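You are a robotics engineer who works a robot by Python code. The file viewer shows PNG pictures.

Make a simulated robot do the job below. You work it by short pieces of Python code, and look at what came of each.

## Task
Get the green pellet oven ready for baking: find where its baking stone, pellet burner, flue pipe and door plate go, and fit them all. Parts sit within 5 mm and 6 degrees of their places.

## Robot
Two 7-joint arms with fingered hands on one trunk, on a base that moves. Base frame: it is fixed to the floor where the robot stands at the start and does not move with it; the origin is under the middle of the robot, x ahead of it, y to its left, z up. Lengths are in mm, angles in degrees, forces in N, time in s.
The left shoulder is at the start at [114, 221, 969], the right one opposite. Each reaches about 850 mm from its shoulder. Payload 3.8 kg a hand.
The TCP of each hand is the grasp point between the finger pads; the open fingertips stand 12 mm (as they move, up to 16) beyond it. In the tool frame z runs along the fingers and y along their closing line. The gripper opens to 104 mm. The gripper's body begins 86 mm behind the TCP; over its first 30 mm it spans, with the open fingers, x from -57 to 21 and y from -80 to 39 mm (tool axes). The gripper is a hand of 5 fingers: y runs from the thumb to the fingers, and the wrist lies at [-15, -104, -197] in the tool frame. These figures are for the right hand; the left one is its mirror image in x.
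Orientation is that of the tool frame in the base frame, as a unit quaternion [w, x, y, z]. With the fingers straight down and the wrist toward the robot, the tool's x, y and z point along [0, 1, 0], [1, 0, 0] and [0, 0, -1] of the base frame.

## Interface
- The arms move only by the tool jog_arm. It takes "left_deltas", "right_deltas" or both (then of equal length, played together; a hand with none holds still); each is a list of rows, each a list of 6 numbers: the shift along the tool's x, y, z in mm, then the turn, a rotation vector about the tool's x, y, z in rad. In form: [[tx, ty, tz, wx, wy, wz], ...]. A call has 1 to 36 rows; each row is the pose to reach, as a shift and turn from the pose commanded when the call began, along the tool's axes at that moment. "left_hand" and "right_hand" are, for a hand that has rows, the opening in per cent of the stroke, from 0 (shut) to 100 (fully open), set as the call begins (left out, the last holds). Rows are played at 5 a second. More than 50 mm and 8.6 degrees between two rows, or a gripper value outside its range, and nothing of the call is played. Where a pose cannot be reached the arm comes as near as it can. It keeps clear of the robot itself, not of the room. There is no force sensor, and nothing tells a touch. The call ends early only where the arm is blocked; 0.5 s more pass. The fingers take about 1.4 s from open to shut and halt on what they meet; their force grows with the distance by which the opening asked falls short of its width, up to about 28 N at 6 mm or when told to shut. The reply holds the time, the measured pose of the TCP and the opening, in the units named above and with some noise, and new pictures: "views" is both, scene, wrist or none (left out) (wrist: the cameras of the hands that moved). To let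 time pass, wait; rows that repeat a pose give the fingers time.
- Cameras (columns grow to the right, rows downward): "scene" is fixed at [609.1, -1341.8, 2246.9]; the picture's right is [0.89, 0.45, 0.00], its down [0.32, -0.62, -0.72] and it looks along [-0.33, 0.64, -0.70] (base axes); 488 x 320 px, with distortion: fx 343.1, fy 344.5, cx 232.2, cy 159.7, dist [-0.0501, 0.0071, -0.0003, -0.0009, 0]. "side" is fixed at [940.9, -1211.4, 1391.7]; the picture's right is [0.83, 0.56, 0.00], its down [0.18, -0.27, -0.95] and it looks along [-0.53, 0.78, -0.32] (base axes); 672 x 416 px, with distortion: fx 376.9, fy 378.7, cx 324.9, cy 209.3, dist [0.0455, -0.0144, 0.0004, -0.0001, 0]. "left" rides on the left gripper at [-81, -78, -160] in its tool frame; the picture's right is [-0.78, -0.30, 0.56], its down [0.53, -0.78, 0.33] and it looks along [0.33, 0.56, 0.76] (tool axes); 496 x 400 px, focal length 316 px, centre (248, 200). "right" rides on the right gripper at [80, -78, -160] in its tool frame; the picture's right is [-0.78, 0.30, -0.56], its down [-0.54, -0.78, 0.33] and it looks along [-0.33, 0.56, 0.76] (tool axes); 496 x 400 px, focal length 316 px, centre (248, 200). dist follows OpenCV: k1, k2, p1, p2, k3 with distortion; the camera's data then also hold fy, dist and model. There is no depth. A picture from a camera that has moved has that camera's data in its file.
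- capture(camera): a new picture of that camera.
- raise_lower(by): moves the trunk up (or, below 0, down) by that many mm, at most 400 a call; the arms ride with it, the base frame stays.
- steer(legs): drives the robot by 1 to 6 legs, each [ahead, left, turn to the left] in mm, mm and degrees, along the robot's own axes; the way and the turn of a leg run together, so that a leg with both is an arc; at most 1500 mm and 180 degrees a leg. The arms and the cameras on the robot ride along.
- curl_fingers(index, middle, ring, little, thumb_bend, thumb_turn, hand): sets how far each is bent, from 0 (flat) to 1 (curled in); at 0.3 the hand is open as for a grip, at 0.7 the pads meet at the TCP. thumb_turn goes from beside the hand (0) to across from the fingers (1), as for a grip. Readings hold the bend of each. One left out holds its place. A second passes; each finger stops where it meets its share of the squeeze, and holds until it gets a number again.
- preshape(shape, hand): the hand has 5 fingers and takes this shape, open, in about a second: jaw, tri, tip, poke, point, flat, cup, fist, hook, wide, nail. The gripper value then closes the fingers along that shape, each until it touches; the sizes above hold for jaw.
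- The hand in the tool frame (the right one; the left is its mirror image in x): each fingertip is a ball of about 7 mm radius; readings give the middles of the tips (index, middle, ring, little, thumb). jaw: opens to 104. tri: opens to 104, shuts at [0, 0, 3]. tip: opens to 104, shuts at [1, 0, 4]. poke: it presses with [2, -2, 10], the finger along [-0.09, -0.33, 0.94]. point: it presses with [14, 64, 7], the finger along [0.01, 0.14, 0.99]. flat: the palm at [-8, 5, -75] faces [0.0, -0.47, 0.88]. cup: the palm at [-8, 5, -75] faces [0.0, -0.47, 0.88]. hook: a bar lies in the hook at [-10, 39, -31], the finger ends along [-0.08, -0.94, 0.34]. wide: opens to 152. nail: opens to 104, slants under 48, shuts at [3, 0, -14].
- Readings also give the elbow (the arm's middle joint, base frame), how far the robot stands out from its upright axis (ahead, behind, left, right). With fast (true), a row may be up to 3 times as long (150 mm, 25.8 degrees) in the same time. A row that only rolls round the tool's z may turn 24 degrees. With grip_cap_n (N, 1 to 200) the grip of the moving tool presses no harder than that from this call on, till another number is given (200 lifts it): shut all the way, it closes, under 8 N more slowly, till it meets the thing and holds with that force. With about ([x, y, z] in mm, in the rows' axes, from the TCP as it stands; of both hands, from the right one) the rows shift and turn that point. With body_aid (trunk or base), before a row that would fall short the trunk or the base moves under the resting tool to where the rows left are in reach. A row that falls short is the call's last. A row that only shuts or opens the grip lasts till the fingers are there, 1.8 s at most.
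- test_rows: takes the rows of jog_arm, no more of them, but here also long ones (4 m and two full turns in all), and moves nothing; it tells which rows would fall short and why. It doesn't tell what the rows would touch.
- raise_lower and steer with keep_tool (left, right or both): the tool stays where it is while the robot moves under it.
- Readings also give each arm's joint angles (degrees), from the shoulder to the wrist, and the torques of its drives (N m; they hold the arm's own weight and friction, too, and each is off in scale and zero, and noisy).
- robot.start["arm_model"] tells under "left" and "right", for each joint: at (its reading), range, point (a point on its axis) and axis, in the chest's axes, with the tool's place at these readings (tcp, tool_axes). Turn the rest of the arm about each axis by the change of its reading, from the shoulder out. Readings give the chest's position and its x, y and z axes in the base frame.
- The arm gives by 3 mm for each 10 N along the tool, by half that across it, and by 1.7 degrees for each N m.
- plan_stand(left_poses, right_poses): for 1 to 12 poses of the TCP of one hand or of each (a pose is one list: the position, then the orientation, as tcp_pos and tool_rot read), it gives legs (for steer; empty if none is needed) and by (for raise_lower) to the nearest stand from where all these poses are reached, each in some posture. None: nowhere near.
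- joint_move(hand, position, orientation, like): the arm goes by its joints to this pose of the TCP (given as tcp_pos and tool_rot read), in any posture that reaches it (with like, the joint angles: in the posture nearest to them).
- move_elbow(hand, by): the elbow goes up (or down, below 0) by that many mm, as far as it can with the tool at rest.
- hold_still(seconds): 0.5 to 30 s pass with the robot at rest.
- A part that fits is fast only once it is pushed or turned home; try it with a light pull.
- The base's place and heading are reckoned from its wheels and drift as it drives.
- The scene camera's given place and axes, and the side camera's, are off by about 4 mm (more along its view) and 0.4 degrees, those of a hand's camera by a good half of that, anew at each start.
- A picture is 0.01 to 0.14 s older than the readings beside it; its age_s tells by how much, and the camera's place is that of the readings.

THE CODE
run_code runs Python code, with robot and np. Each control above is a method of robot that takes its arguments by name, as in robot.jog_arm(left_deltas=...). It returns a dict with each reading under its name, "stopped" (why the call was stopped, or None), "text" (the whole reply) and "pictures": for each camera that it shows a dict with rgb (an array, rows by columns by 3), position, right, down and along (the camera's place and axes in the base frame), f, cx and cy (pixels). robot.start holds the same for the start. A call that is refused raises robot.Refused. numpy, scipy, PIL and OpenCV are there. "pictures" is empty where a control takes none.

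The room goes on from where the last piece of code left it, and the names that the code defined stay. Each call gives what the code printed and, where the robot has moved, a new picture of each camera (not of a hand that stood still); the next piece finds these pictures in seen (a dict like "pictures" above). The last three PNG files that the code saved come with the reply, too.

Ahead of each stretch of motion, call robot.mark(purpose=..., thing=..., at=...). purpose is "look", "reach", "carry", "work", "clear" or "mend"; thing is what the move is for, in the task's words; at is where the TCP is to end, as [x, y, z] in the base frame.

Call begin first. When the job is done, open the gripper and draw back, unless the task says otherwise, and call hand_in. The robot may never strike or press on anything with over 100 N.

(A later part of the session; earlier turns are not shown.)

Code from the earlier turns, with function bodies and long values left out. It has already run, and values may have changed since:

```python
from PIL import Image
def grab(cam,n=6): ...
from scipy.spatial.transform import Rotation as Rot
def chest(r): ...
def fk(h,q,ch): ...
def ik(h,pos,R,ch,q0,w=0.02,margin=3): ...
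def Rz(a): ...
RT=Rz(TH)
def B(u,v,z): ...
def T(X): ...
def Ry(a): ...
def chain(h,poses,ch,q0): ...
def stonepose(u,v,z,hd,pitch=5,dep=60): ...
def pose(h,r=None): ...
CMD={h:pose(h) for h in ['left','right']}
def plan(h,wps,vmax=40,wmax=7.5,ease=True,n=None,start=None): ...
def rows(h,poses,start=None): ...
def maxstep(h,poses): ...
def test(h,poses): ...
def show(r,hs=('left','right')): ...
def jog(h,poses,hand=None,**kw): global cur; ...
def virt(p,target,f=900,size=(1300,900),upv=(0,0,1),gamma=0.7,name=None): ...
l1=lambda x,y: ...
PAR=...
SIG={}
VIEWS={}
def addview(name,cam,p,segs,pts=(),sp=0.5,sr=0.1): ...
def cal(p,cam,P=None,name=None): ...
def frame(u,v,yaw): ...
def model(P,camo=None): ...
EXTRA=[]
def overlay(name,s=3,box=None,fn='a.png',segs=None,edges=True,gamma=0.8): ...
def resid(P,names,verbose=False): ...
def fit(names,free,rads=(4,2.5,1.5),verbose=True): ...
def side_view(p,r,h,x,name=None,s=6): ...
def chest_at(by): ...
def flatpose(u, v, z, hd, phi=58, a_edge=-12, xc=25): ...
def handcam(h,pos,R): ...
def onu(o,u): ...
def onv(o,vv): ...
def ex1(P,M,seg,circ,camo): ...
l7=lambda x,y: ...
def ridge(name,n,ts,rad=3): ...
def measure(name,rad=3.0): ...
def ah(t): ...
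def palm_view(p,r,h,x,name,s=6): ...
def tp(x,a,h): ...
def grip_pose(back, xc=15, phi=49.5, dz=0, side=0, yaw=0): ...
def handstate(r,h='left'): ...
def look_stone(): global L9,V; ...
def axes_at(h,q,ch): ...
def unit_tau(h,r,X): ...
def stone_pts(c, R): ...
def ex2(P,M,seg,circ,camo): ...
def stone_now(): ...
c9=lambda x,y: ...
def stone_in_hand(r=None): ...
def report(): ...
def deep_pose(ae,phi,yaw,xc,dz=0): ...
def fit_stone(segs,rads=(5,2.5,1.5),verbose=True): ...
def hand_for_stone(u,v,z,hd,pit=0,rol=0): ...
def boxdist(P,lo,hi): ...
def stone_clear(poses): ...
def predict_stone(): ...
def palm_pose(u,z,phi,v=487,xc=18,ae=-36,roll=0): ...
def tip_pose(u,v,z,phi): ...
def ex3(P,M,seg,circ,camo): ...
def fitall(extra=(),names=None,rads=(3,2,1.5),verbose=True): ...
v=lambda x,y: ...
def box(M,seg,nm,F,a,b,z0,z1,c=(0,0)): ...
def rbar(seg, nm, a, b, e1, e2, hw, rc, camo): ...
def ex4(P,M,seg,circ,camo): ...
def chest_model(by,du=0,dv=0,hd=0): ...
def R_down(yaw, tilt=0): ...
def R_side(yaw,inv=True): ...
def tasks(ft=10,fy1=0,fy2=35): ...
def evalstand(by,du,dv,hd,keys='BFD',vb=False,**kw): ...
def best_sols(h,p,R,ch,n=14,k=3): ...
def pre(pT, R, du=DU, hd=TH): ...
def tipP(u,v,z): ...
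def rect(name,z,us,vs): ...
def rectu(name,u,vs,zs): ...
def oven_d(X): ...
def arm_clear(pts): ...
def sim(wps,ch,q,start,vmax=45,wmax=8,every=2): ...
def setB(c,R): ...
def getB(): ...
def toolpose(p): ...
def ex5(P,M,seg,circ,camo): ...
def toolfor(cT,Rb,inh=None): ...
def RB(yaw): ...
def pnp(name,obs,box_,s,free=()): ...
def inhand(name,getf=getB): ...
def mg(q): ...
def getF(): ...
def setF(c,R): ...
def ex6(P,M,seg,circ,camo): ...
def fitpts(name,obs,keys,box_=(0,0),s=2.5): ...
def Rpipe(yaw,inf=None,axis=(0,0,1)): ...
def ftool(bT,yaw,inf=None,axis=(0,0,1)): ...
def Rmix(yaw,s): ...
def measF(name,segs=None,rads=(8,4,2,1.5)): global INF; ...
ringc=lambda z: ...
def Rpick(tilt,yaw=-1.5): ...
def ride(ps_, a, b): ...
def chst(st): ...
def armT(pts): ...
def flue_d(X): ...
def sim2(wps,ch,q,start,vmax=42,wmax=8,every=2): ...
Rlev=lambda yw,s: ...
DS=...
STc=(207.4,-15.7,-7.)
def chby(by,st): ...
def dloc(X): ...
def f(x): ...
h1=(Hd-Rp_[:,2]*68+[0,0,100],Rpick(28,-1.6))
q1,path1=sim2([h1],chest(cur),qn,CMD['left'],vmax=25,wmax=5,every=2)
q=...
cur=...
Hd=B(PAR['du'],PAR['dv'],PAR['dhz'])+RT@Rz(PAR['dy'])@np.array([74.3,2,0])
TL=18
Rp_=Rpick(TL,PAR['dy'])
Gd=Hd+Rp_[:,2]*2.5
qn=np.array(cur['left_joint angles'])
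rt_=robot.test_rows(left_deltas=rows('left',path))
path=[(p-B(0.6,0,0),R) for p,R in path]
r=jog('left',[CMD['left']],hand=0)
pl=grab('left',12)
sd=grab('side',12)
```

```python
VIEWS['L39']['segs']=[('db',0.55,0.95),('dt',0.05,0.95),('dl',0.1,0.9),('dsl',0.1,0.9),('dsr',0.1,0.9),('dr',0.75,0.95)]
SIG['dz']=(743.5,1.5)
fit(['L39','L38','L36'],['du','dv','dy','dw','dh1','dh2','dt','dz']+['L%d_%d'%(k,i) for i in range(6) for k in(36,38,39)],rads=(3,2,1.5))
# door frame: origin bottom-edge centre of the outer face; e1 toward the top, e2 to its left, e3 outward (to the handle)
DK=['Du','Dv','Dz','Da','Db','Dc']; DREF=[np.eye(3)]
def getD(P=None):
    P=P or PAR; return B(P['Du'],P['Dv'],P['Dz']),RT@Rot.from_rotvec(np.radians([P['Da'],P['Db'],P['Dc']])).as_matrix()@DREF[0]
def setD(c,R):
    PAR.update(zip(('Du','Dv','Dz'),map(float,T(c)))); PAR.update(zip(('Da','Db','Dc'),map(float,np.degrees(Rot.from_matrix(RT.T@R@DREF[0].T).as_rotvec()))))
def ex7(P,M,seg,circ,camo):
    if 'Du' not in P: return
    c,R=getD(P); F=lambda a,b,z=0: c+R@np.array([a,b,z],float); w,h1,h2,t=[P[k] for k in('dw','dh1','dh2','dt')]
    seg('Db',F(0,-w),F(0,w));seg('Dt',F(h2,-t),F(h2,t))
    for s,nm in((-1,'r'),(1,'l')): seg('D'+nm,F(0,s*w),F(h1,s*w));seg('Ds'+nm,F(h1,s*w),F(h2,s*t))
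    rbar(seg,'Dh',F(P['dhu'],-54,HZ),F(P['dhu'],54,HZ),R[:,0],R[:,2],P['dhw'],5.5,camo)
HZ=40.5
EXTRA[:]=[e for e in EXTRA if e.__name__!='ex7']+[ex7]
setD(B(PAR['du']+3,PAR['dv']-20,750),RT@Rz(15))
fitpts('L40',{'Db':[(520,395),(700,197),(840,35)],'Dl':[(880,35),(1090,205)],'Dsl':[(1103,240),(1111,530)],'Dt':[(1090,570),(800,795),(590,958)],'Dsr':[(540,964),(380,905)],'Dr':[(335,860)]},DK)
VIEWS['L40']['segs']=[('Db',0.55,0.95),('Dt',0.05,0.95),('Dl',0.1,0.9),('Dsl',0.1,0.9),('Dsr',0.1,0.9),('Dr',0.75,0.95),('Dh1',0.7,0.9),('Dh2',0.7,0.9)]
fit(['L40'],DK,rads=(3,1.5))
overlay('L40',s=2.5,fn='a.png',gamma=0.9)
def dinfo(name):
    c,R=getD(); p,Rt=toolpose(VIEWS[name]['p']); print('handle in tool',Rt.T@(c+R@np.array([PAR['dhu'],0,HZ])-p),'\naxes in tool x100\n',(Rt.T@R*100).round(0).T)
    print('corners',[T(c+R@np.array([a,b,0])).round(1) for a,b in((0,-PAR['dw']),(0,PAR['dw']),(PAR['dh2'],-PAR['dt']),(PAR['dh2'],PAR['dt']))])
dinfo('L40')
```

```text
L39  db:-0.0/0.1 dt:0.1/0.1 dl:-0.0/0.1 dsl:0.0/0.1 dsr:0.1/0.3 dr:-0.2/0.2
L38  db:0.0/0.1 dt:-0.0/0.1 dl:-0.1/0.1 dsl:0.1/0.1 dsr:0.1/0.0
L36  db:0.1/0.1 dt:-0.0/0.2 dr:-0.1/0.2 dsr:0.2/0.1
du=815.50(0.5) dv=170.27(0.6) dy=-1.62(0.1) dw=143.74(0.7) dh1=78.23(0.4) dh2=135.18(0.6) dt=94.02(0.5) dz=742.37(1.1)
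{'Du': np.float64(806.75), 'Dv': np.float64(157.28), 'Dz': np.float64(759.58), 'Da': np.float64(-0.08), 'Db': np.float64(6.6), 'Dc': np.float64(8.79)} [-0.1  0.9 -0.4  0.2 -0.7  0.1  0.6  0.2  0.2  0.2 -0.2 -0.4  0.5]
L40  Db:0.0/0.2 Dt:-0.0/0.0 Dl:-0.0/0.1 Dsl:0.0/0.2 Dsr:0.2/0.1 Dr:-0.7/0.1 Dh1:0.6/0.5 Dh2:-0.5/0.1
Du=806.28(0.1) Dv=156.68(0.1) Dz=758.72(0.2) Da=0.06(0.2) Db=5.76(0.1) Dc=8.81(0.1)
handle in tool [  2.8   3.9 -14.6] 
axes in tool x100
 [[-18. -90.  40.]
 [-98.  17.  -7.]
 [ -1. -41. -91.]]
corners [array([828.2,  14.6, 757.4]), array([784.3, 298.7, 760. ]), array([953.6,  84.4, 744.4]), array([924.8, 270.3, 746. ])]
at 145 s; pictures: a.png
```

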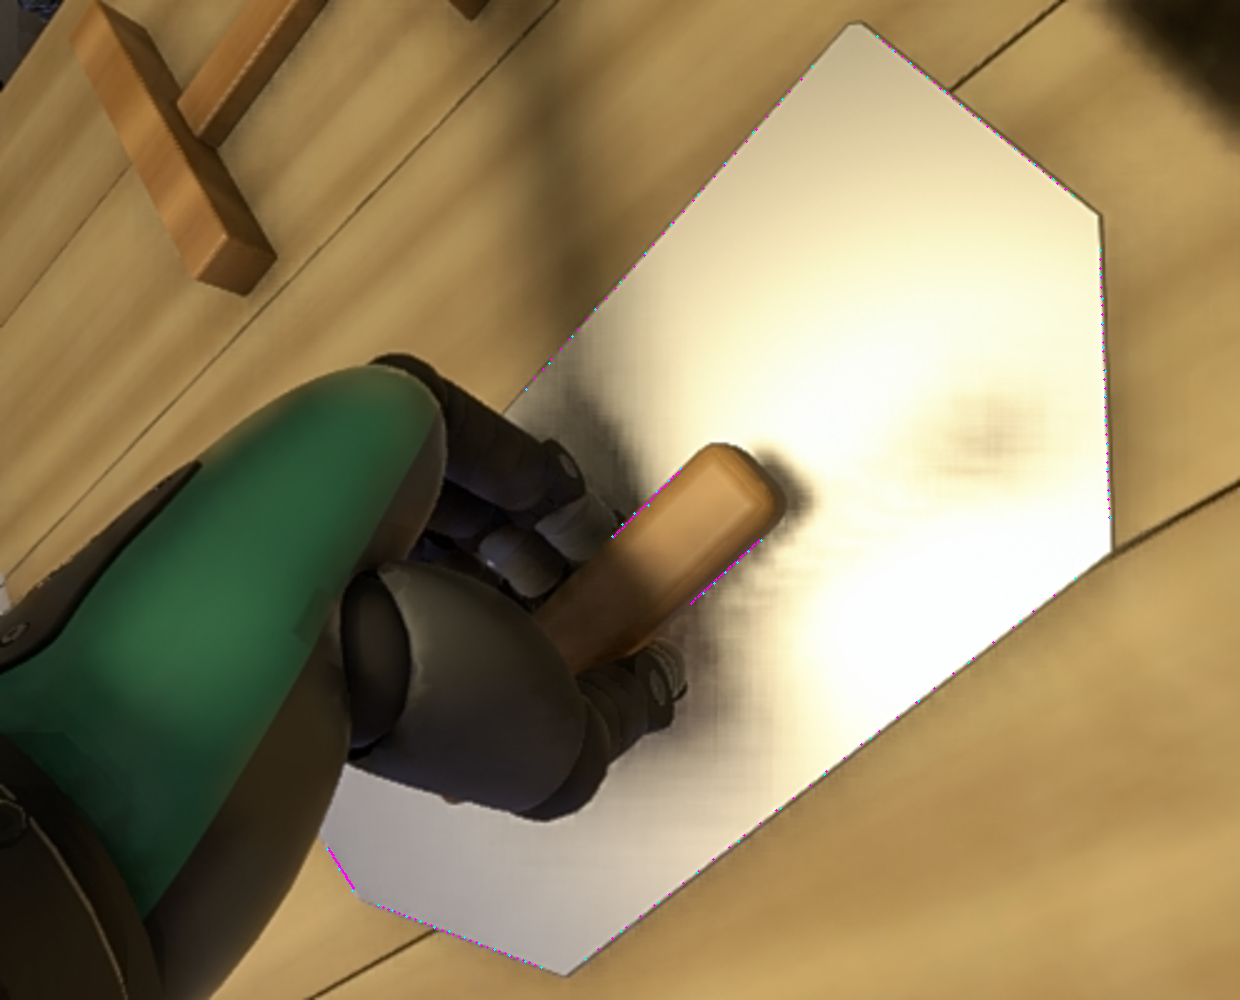

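```python
robot.mark(purpose='mend',thing='door plate',at=list(map(float,B(884,168,786))))
pG,RG=CMD['left']
r=jog('left',[(pG+[0,0,-1.5],RG),(pG+[0,0,-2],RG),(pG+[0,0,-1],RG),(pG+[0,0,1],RG),(pG+[0,0,4],RG)],hand=42); print(r['left_bend'],r['left_fingertips'])
pl=grab('left',12); addview('L41','left',pl,VIEWS['L40']['segs'])
setD(B(808,157,742.5),RT@Rz(8.8))
overlay('L41',s=2.5,fn='a.png',edges=False,gamma=0.9,segs=['Db','Dt','Dl','Dsl','Dsr','Dr','Dh1','Dh2'])
```

```text
t 146.7 stopped None
left T [889.3 171.2 783.5] err [-0.5  0.4 -2.2] [-0.1 -0.1 -0.1] open 44.5 q [100.4, 23.3, -80.7, 37.7, -92.3, 107.6, 20.2] tau [20.56, -0.26, 4.78, 0.64, 0.13, 0.43, 0.0] elbT [ 610.   248.  1009.6]
[0.53, 0.53, 0.53, 0.53, 0.53, 1.0] [[-6.8, 29.7, 4.5], [11.2, 28.6, 4.4], [26.2, 30.0, 0.1], [42.3, 30.2, -11.3], [-0.2, -29.7, 2.0]]
at 147 s; pictures: scene, left, side, a.png
```

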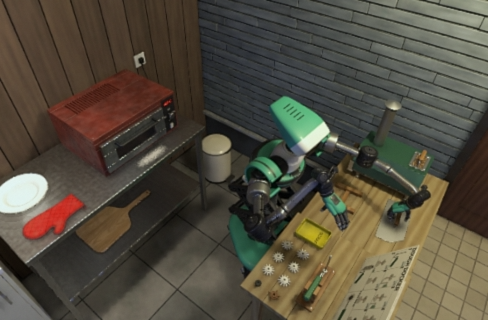

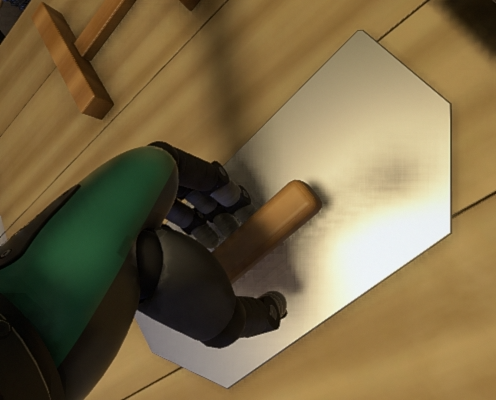

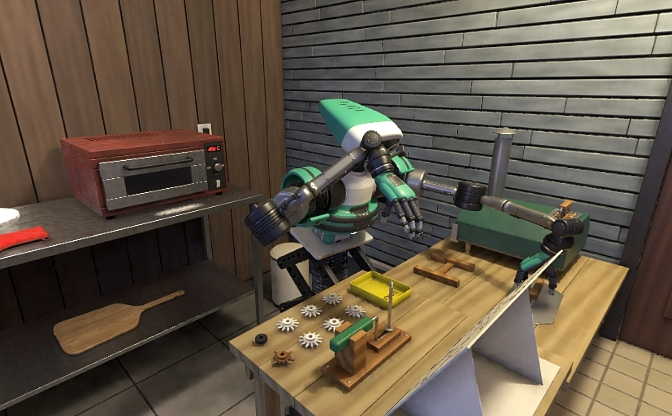

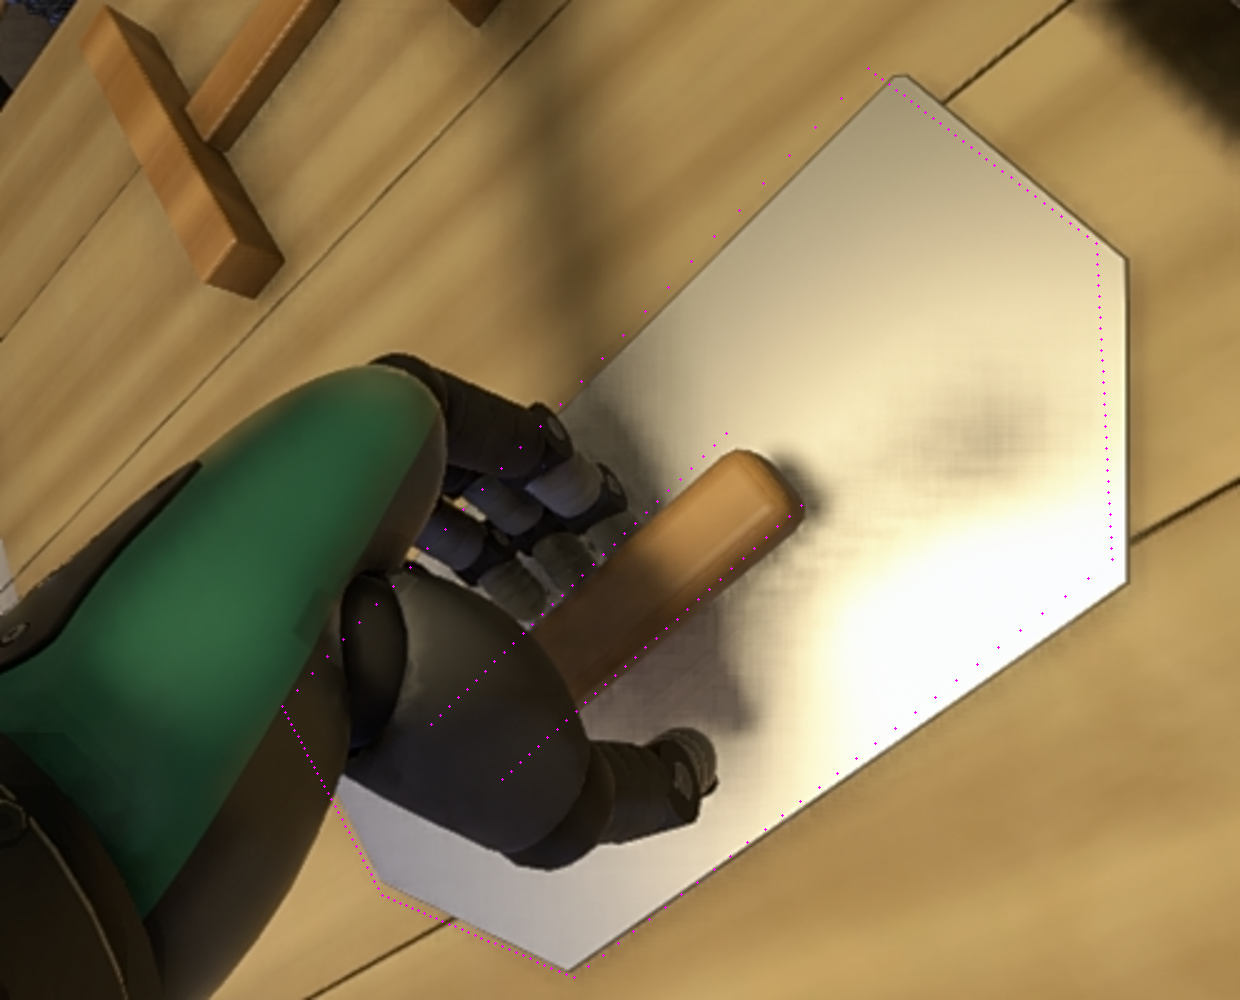

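```python
fitpts('L41',{'Db':[(600,380),(880,88)],'Dl':[(915,82),(1115,248)],'Dsl':[(1128,280),(1128,560)],'Dt':[(1100,600),(600,948)],'Dsr':[(540,957),(400,888)]},DK)
VIEWS['L41']['segs']=[('Db',0.58,0.95),('Dt',0.05,0.95),('Dl',0.1,0.9),('Dsl',0.1,0.9),('Dsr',0.1,0.9),('Dr',0.65,0.95)]
fit(['L41'],DK,rads=(3,1.5)); dinfo('L41')
overlay('L41',s=5,box=(190,150,350,350),fn='a.png',gamma=0.7,segs=['Dh1','Dh2'],edges=False)
c,R=getD(); Hd=c+R@np.array([PAR['dhu'],0,HZ]); print(T(Hd))
pm,Rm_=toolpose(VIEWS['L41']['p']); print('measured-cmd',T(pm-CMD['left'][0]))
for TL in(14,16):
    Rp_=Rpick(TL,PAR['Dc']); Gd=Hd-Rp_[:,2]*3.0+Rp_[:,1]*2.0+[0,0,2]
    path=plan('left',[(Gd,Rp_)],vmax=6,wmax=3)
    print(T(Gd),ik('left',Gd,Rp_,chest(cur),cur['left_joint angles'],w=0.05))
    rt_=robot.test_rows(left_deltas=rows('left',path)); print(len(path),rt_['text'][:200])
```

```text
{'Du': np.float64(809.02), 'Dv': np.float64(161.5), 'Dz': np.float64(740.23), 'Da': np.float64(1.18), 'Db': np.float64(-1.38), 'Dc': np.float64(6.46)} [ 0.9 -0.7 -0.1  0.5 -0.5 -0.2 -0.2 -0.6 -0.1  0.5]
L41  Db:-0.0/0.1 Dt:0.0/0.1 Dl:0.0/0.1 Dsl:0.0/0.1 Dsr:0.1/0.3 Dr:-0.1/0.0
Du=808.85(0.1) Dv=161.61(0.1) Dz=741.99(0.3) Da=-0.08(0.2) Db=0.29(0.3) Dc=6.34(0.1)
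handle in tool [ 1.8  8.5 -3.4] 
axes in tool x100
 [[-14. -94.  32.]
 [-99.  14.  -4.]
 [ -0. -32. -95.]]
corners [array([824.7,  18.7, 742.1]), array([793. , 304.5, 741.8]), array([953.6,  83.1, 741.4]), array([932.8, 270. , 741.2])]
[882.3 169.8 782.1]
measured-cmd [ 1.7  0.6 -4.2]
[879.6 169.5 786.5] (array([100.5,  20.7, -79.6,  31.8, -90.2, 110.7,  25.7]), np.float64(0.01489060212956748))
5 every row is in reach
left fingertips at the last pose, as now bent (base frame): [[869.0, 13.0, 773.0], [868.0, -4.0, 773.0], [865.0, -20.0, 777.0], [860.0, -34.0, 788.0], [926.0, 3.0, 788.0]]
[879.6 169.5 786.4] (array([ 99.9,  24. , -79.3,  38.5, -90. , 109. ,  28.8]), np.float64(0.014103290695887446))
5 every row is in reach
left fingertips at the last pose, as now bent (base frame): [[870.0, 13.0, 772.0], [868.0, -4.0, 772.0], [865.0, -20.0, 776.0], [860.0, -34.0, 787.0], [926.0, 3.0, 789.0]]
at 147 s; pictures: scene, side, a.png
```

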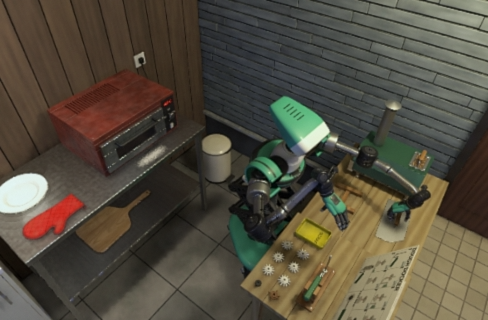

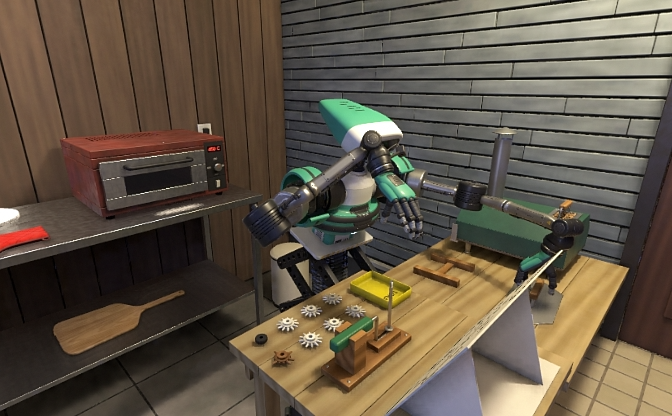

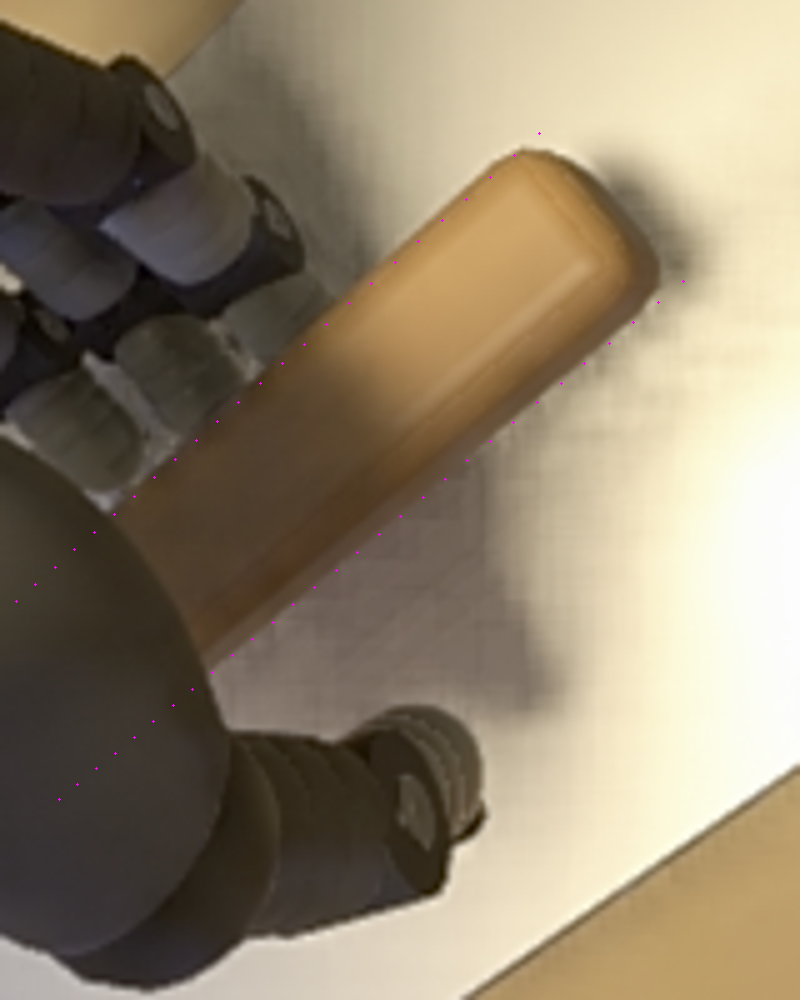

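```python
pG,RG=CMD['left']; TL=15; Rp_=Rpick(TL,PAR['Dc'])
Gd=pG+RG@np.array([0.5,9.3,-6.0]); print(T(Gd))
r=jog('left',plan('left',[(Gd,Rp_)],vmax=6,wmax=4)); tauD0=np.array(r['left_joint torques'])
pl=grab('left',12); addview('L42','left',pl,VIEWS['L41']['segs'])
fit(['L42'],DK,rads=(3,1.5)); dinfo('L42')
c,R=getD(); p,Rt=pose('left'); print('by readings',Rt.T@(c+R@np.array([PAR['dhu'],0,HZ])-p))
overlay('L42',s=2.5,fn='a.png',gamma=0.7,segs=['Dh1','Dh2'],edges=False)
```

```text
[879.1 170.6 788.5]
t 148.0 stopped None
left T [878.6 171.6 785.8] err [-0.5  1.  -2.7] [-0.3  0.2 -0.1] open 44.5 q [100.2, 22.5, -79.4, 35.1, -90.0, 109.9, 26.9] tau [21.27, -0.5, 4.16, 0.66, 0.3, 0.63, -0.03] elbT [ 609.7  240.9 1009.7]
L42  Db:0.0/0.1 Dt:-0.0/0.1 Dl:0.0/0.1 Dsl:0.0/0.2 Dsr:0.1/0.1 Dr:-0.2/0.0
Du=808.69(0.1) Dv=161.74(0.1) Dz=743.38(0.4) Da=0.01(0.2) Db=0.33(0.4) Dc=6.46(0.1)
handle in tool [ 2.5 -0.4  2.3] 
axes in tool x100
 [[  -1.  -96.   26.]
 [-100.    0.   -0.]
 [   0.  -26.  -96.]]
corners [array([824.9,  18.9, 743.3]), array([792.5, 304.6, 743.5]), array([953.6,  83.5, 742.5]), array([932.4, 270.4, 742.7])]
by readings [ 1.9 -2.6  3.1]
at 148 s; pictures: scene, left, side, a.png
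```

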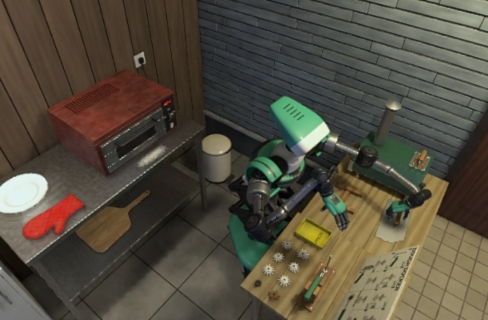

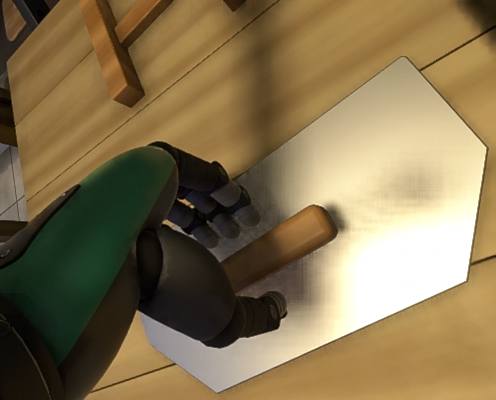

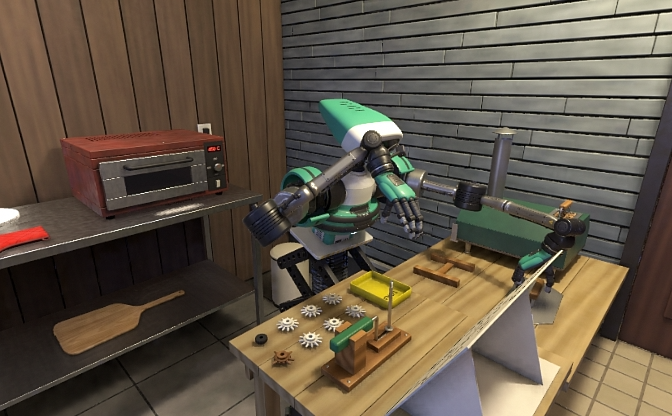

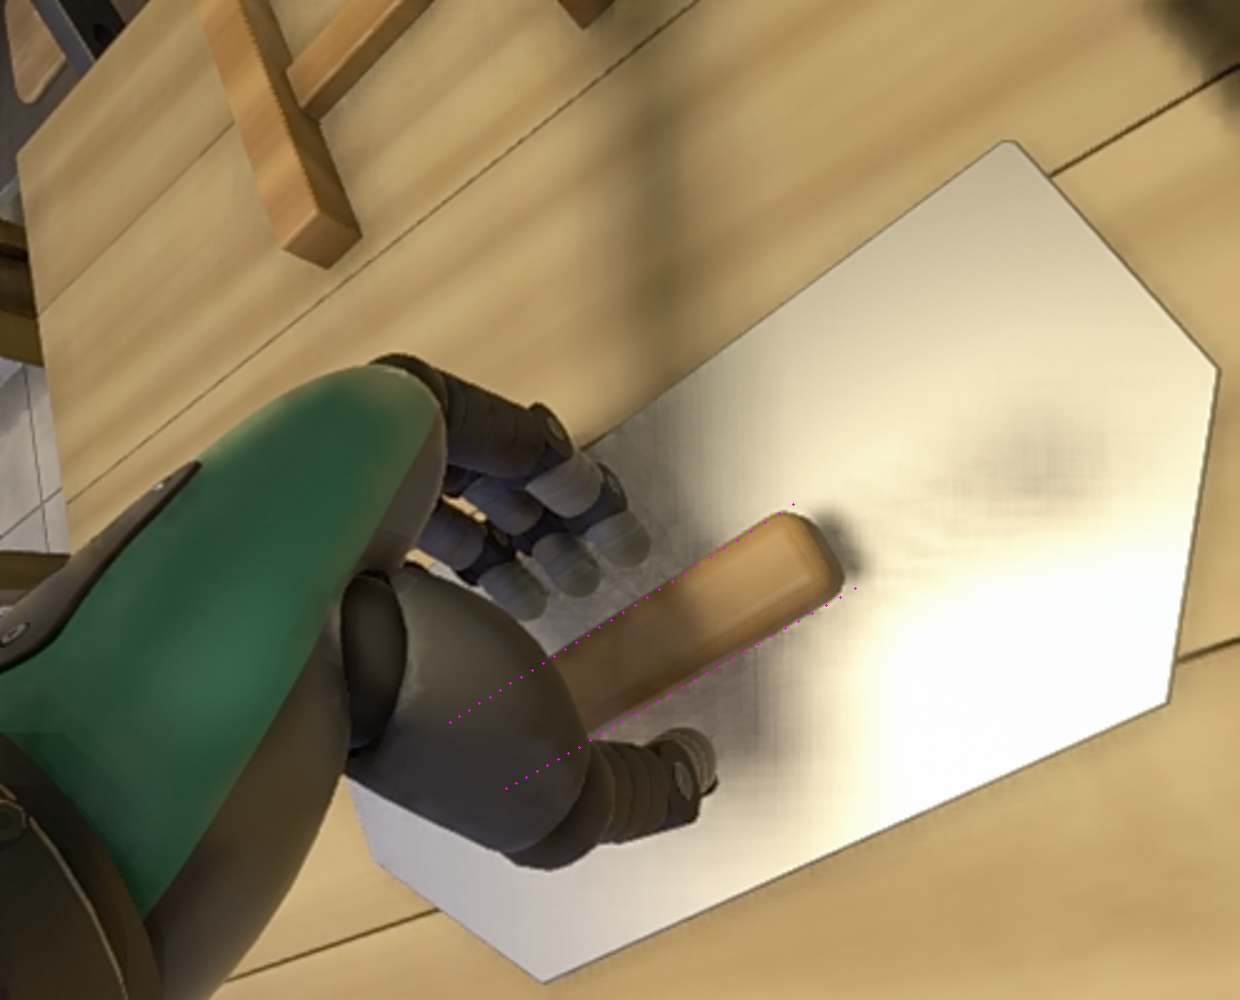

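```python
r=jog('left',[CMD['left']],hand=0); print(r['left_bend'],r['left_fingertips'],np.array(r['left_joint torques'])-tauD0)
pl=grab('left',12); addview('L43','left',pl,VIEWS['L41']['segs'])
overlay('L43',s=2.5,fn='a.png',gamma=0.7,segs=['Db','Dt','Dl','Dsl','Dsr','Dr','Dh1','Dh2'],edges=False)
```

```text
t 149.5 stopped None
left T [878.3 171.3 785.9] err [-0.8  0.7 -2.6] [-0.3  0.2 -0.2] open 17.8 q [100.2, 22.6, -79.4, 35.2, -90.0, 110.0, 26.9] tau [20.83, 0.67, 4.79, 0.78, 0.1, 0.27, -0.02] elbT [ 609.7  240.9 1009.7]
[0.64, 0.64, 0.66, 0.69, 0.61, 1.0] [[-6.2, 15.6, 3.7], [11.4, 14.2, 3.8], [26.8, 12.5, -0.2], [42.2, 10.3, -11.7], [0.5, -21.1, 2.8]] [-0.4  1.2  0.6  0.1 -0.2 -0.4  0. ]
at 150 s; pictures: scene, left, side, a.png
```

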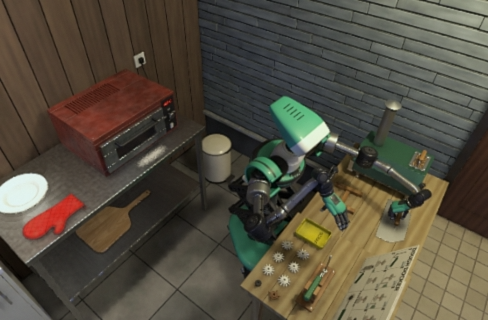

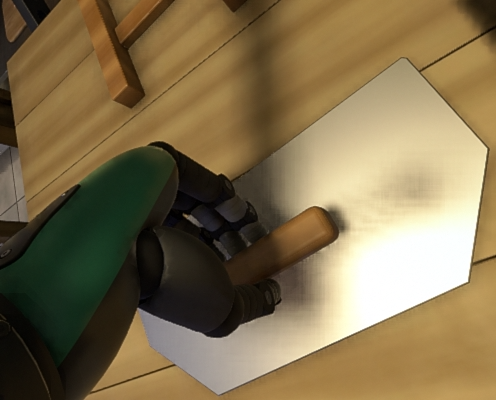

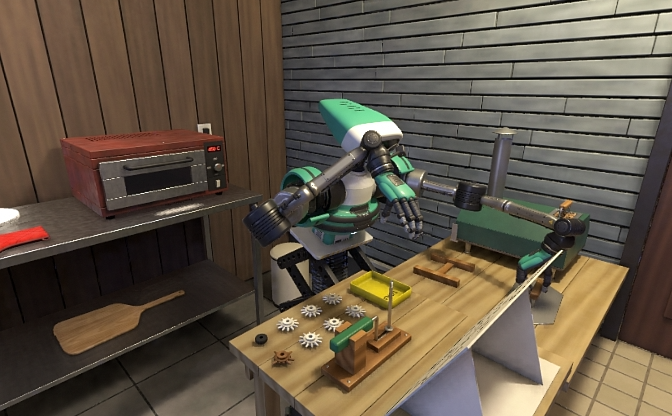

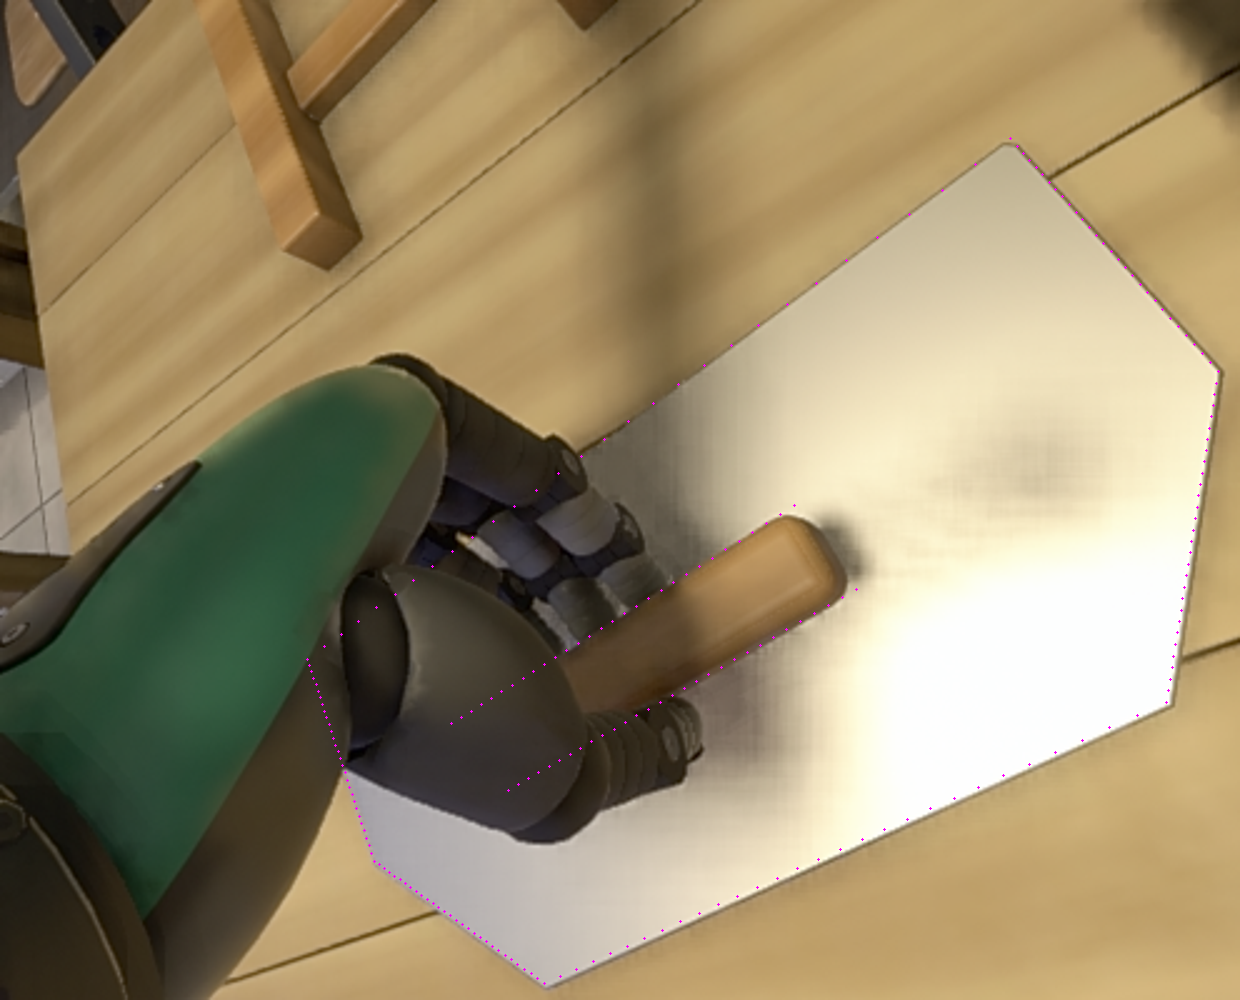

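```python
robot.mark(purpose='carry',thing='door plate',at=list(map(float,B(484,486,867))))
c,R=getD(); pG,RG=CMD['left']; IND=(RG.T@(c-pG),RG.T@R)
path=[(pG+[0,0,0.6],RG),(pG+[0,0,1.5],RG),(pG+[0,0,4],RG)]+plan('left',[(B(866,168,838),Rpick(24,4))],vmax=13,wmax=3,start=(pG+[0,0,4],RG))
rt_=robot.test_rows(left_deltas=rows('left',path)); print(len(path),rt_['text'][:60])
if 'every row' in rt_['text']:
    r=jog('left',path); print(r['left_bend'],r['left_fingertips'],np.array(r['left_joint torques'])-tauD0)
    pl=grab('left',12); addview('L44','left',pl,VIEWS['L41']['segs'])
    p1_,R1_=CMD['left']; setD(p1_+R1_@IND[0],R1_@IND[1])
    DSEG=['Db','Dt','Dl','Dsl','Dsr','Dr','Dh1','Dh2']
    overlay('L44',s=2.5,fn='a.png',gamma=0.7,segs=DSEG,edges=False)
```

```text
9 every row is in reach
left fingertips at the last pose, as n
t 151.8 stopped None
left T [866.8 168.7 835.8] err [ 0.8  0.7 -2.2] [-0.2  0.3 -0.4] open 11.8 q [101.9, 35.5, -76.8, 61.9, -89.9, 108.0, 37.9] tau [21.68, -0.65, 8.04, 0.87, 0.23, 0.46, 0.01] elbT [ 594.5  304.8 1021.5]
[0.63, 0.65, 0.68, 0.7, 0.63, 1.0] [[-2.7, 15.4, 5.1], [11.4, 14.2, 3.8], [27.0, 11.1, -0.6], [41.5, 9.6, -11.6], [-0.6, -15.5, 3.6]] [ 0.4 -0.2  3.9  0.2 -0.1 -0.2  0. ]
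at 152 s; pictures: scene, left, side, a.png
```

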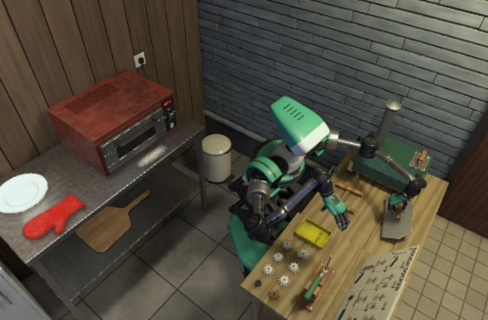

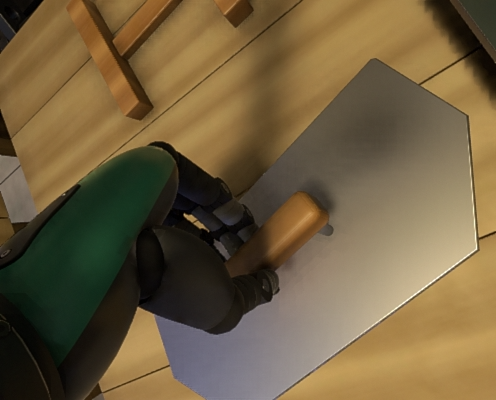

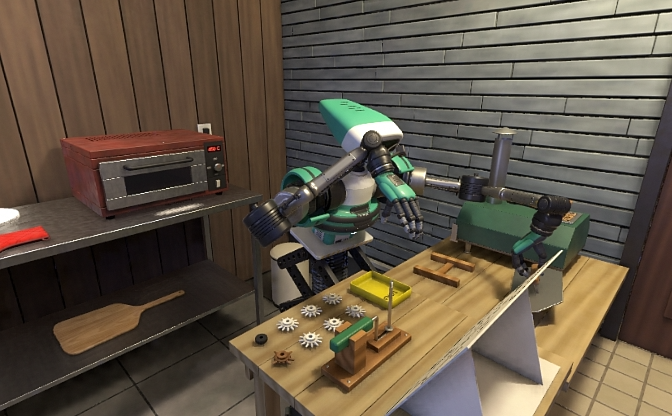

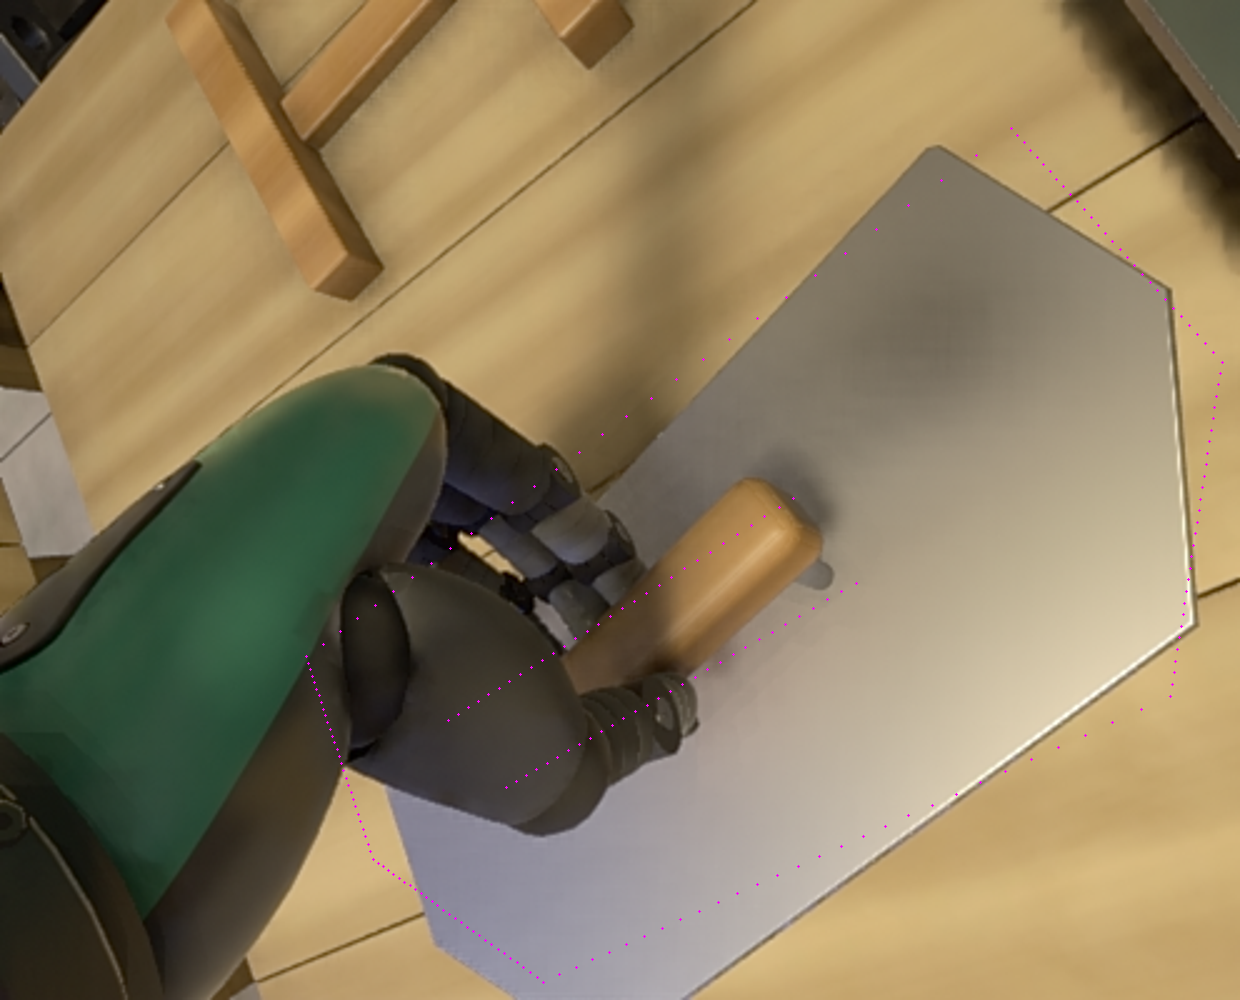

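```python
fitpts('L44',{'Db':[(610,487),(915,160)],'Dl':[(955,153),(1155,280)],'Dsl':[(1171,310),(1194,600)],'Dt':[(1170,640),(720,972)],'Dsr':[(450,955),(500,990)],'Dr':[(395,810),(428,925)]},DK)
VIEWS['L44']['segs']=[('Db',0.6,0.95),('Dt',0.3,0.95),('Dl',0.1,0.9),('Dsl',0.1,0.9),('Dsr',0.1,0.4),('Dr',0.5,0.95)]
fit(['L44'],DK,rads=(3,1.5)); dinfo('L44')
overlay('L44',s=2.5,fn='a.png',gamma=0.7,segs=DSEG)
```

```text
{'Du': np.float64(816.48), 'Dv': np.float64(153.14), 'Dz': np.float64(766.78), 'Da': np.float64(4.01), 'Db': np.float64(-20.29), 'Dc': np.float64(14.79)} [-0.7 -0.  -0.2  0.8 -0.2 -0.5 -0.3  0.1  0.   0.4 -1.   0.3]
L44  Db:-0.0/0.3 Dt:0.0/0.1 Dl:-0.0/0.1 Dsl:-0.0/0.5 Dsr:0.0/0.1 Dr:0.0/0.1
Du=816.49(0.2) Dv=152.90(0.1) Dz=766.97(0.2) Da=4.23(0.2) Db=-20.42(0.3) Dc=14.71(0.1)
handle in tool [3.3 0.9 2.8] 
axes in tool x100
 [[-18. -98.   5.]
 [-98.  17. -11.]
 [ 10.  -7. -99.]]
corners [array([854. ,  14.2, 763.2]), array([778.9, 291.6, 770.8]), array([963.4,  94. , 812.3]), array([914.3, 275.4, 817.3])]
at 152 s; pictures: a.png
```

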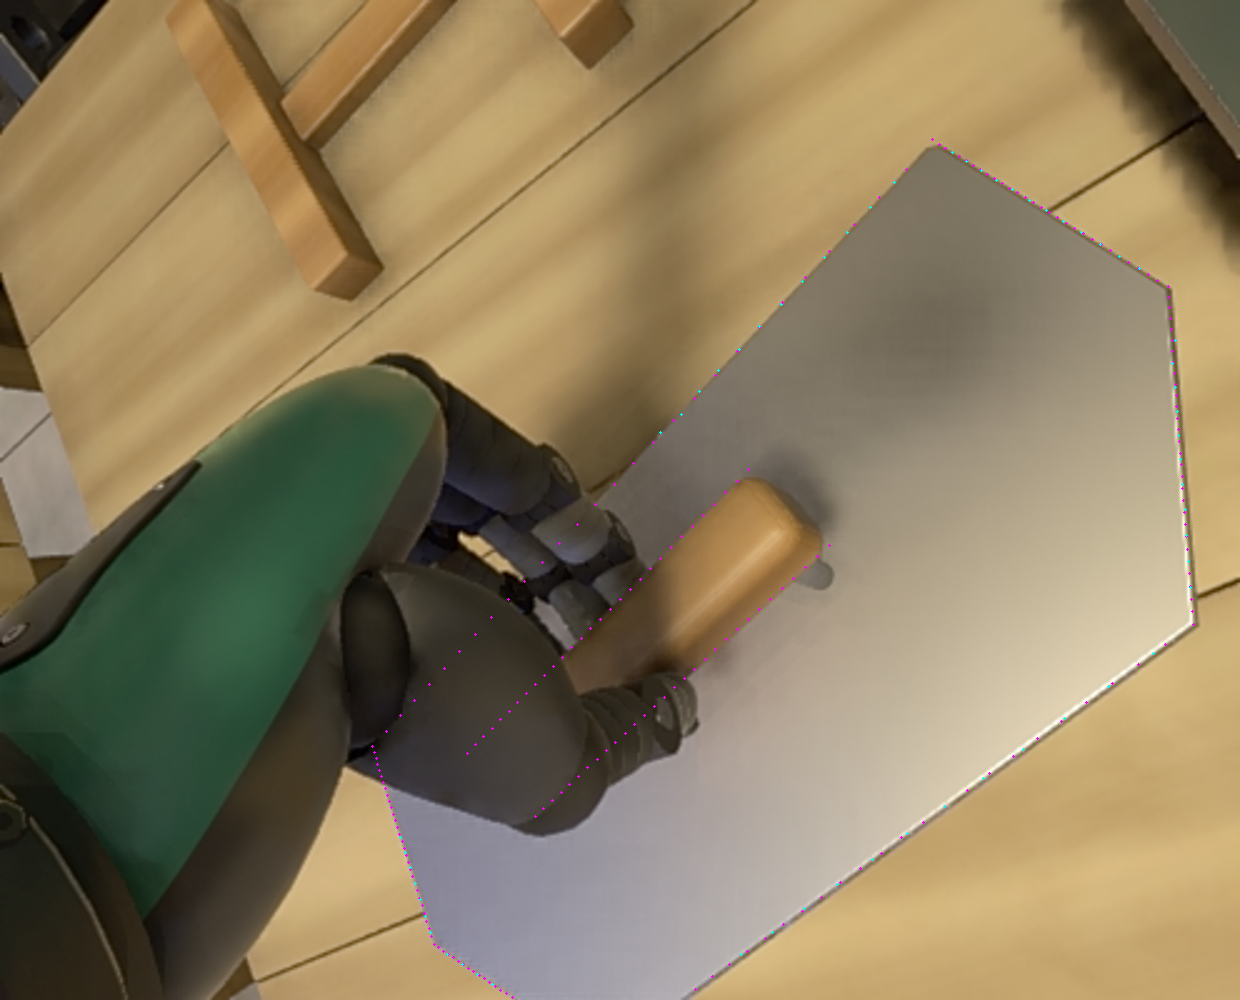

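```python
c,R=getD(); pG,RG=CMD['left']; IND=(RG.T@(c-pG),RG.T@R)
def RD(pitch=90,yaw=0,roll=0):   # pitch 0 flat, 90 upright; >90 leans the top toward the robot
    return RT@Rz(yaw)@Rot.from_euler('x',roll,degrees=True).as_matrix()@Rot.from_euler('y',-pitch,degrees=True).as_matrix()
def dtool(cT,Rd,ind=None):
    o,Ro=ind or IND; Rt=Rd@Ro.T; return cT-Rt@o,Rt
def htool(hT,Rd): return dtool(hT-Rd@np.array([PAR['dhu'],0,HZ]),Rd)
def dcorners(pt,R):
    c=pt+R@IND[0]; Rd=R@IND[1]; w,h1,h2,t=[PAR[k] for k in('dw','dh1','dh2','dt')]
    return [c+Rd@np.array([a,b,-3.5]) for a,b in((0,-w),(0,0),(0,w/2),(0,w),(h1,w),(h2,t),(h2,0),(h2,-t),(h1,-w))]
def sim3(wps,ch,q,start,vmax=36,wmax=6,every=2):
    path=plan('left',wps,vmax=vmax,wmax=wmax,start=start); o=chain('left',path,ch,q)
    for i,((q_,e,p),(pt,R)) in enumerate(zip(o,path)):
        if i%every==0 or i==len(o)-1:
            dc=dcorners(pt,R)
            print(T(pt).round(0),q_.round(0),round(e,1),armT(p),'elb flue/oven',round(flue_d(p[3])),round(oven_d(p[3])),'door',round(min(map(oven_d,dc))),'zmin',round(min(x[2] for x in dc)))
    return o[-1][0],path
STc=(207.4,-15.7,-7.); qn=np.array(cur['left_joint angles'])
qL,pathL=sim3([htool(B(868,150,885),RD(30,12))],chest(cur),qn,CMD['left'],vmax=20,wmax=4)
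for ST2 in((25,-16,-7.),(25,-110,2.)):
    print(ST2); s0=ride(pathL[-1],STc,ST2); print(T(s0[0]),[T(x).round(0) for x in dcorners(*s0)[3:6]])
    wC=[htool(B(545,200,920),RD(58,5)),htool(B(452,345,945),RD(88,0)),htool(B(452,484,950),RD(95,0))]
    qC,pathC=sim3(wC,chst(ST2),qL,s0,every=3)
    sim3([htool(B(482,484,940),RD(94)),htool(B(484,484,865),RD(90))],chst(ST2),qC,pathC[-1],every=5);
```

```text
[866. 166. 844.] [102.  36. -77.  64. -90. 108.  39.] 0.0 elb [ 592.  309. 1022.] wr [ 878.  152. 1067.] elb flue/oven 147 124 door 31 zmin 765
[864. 158. 873.] [104.  39. -76.  72. -91. 107.  42.] 0.0 elb [ 587.  321. 1031.] wr [ 856.  142. 1096.] elb flue/oven 137 124 door 39 zmin 793
[863. 153. 891.] [106.  40. -75.  75. -92. 107.  43.] 0.0 elb [ 585.  326. 1037.] wr [ 842.  136. 1114.] elb flue/oven 132 126 door 44 zmin 810
(25, -16, -7.0)
[681.  152.3 891.4] [array([615., 282., 810.]), array([681., 296., 849.]), array([740., 257., 878.])]
[669. 153. 894.] [105.  43. -75.  82. -92. 106.  45.] 0.0 elb [ 394.  339. 1036.] wr [ 640.  136. 1115.] elb flue/oven 230 180 door 43 zmin 811
[584. 175. 913.] [103.  64. -72. 119. -97. 100.  56.] 0.0 elb [ 324.  421. 1034.] wr [ 496.  153. 1118.] elb flue/oven 263 232 door 24 zmin 823
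[514. 226. 930.] [ 105.   88.  -71.  141. -102.   89.   52.] 22.3 elb [ 216.  474. 1041.] wr [ 394.  206. 1110.] elb flue/oven 363 333 door 5 zmin 840
[456. 313. 942.] [135. 127. -95. 141. -97.  74.   8.] 81.4 elb [ 41. 455. 957.] wr [ 327.  369. 1096.] elb flue/oven 539 490 door 27 zmin 862
[438. 411. 948.] [117. 144. -90. 141. -94.  46.  -7.] 45.8 elb [-48. 410. 993.] wr [ 275.  418. 1052.] elb flue/oven 632 582 door 39 zmin 875
[445. 488. 949.] [ 99. 144. -90. 129. -70.  24. -32.] 35.2 elb [ -50.  411. 1061.] wr [ 268.  488. 1021.] elb flue/oven 633 595 door 28 zmin 880
[459. 488. 947.] [ 98. 144. -90. 130. -72.  23. -30.] 20.8 elb [ -50.  411. 1064.] wr [ 269.  482. 1020.] elb flue/oven 633 595 door 13 zmin 878
[476. 488. 865.] [ 89. 139. -99. 129. -79.  10. -26.] 0.0 elb [ -25.  426. 1088.] wr [272. 476. 955.] elb flue/oven 607 577 door 2 zmin 791
(25, -110, 2.0)
[646.6 158.9 891.4] [array([561., 276., 810.]), array([624., 300., 849.]), array([688., 272., 878.])]
[640. 158. 894.] [105.  42. -75.  80. -92. 106.  44.] 0.0 elb [ 337.  296. 1036.] wr [ 615.  138. 1115.] elb flue/oven 302 240 door 39 zmin 811
[586. 172. 910.] [103.  60. -72. 109. -97.  99.  46.] 0.0 elb [ 269.  357. 1033.] wr [ 508.  147. 1119.] elb flue/oven 333 283 door 24 zmin 820
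[531. 209. 926.] [ 101.   83.  -71.  132. -102.   85.   39.] 0.0 elb [ 160.  401. 1037.] wr [ 400.  187. 1106.] elb flue/oven 427 386 door 2 zmin 836
[470. 285. 939.] [ 106.  116.  -79.  141. -101.   58.   18.] 16.9 elb [  -6.  383. 1039.] wr [ 305.  282. 1080.] elb flue/oven 593 547 door 13 zmin 855
[440. 380. 947.] [114. 136. -93. 136. -91.  39. -13.] 0.0 elb [ -89.  328. 1007.] wr [ 236.  369. 1038.] elb flue/oven 686 628 door 39 zmin 873
[442. 475. 949.] [122. 133. -98. 118. -76.  41. -37.] 0.0 elb [-70. 339. 979.] wr [ 231.  463. 1023.] elb flue/oven 665 605 door 31 zmin 880
[445. 488. 949.] [124. 132. -99. 115. -75.  41. -39.] 0.0 elb [-65. 343. 977.] wr [ 233.  476. 1021.] elb flue/oven 659 599 door 28 zmin 880
[459. 488. 947.] [ 123.  129. -100.  114.  -76.   40.  -37.] 0.0 elb [-54. 351. 981.] wr [ 248.  476. 1020.] elb flue/oven 647 588 door 13 zmin 878
[476. 488. 865.] [ 122.  124. -110.  110.  -79.   32.  -39.] 0.0 elb [-36. 363. 985.] wr [272. 476. 955.] elb flue/oven 626 569 door 2 zmin 791
at 152 s; pictures: none, as the robot has not moved
```

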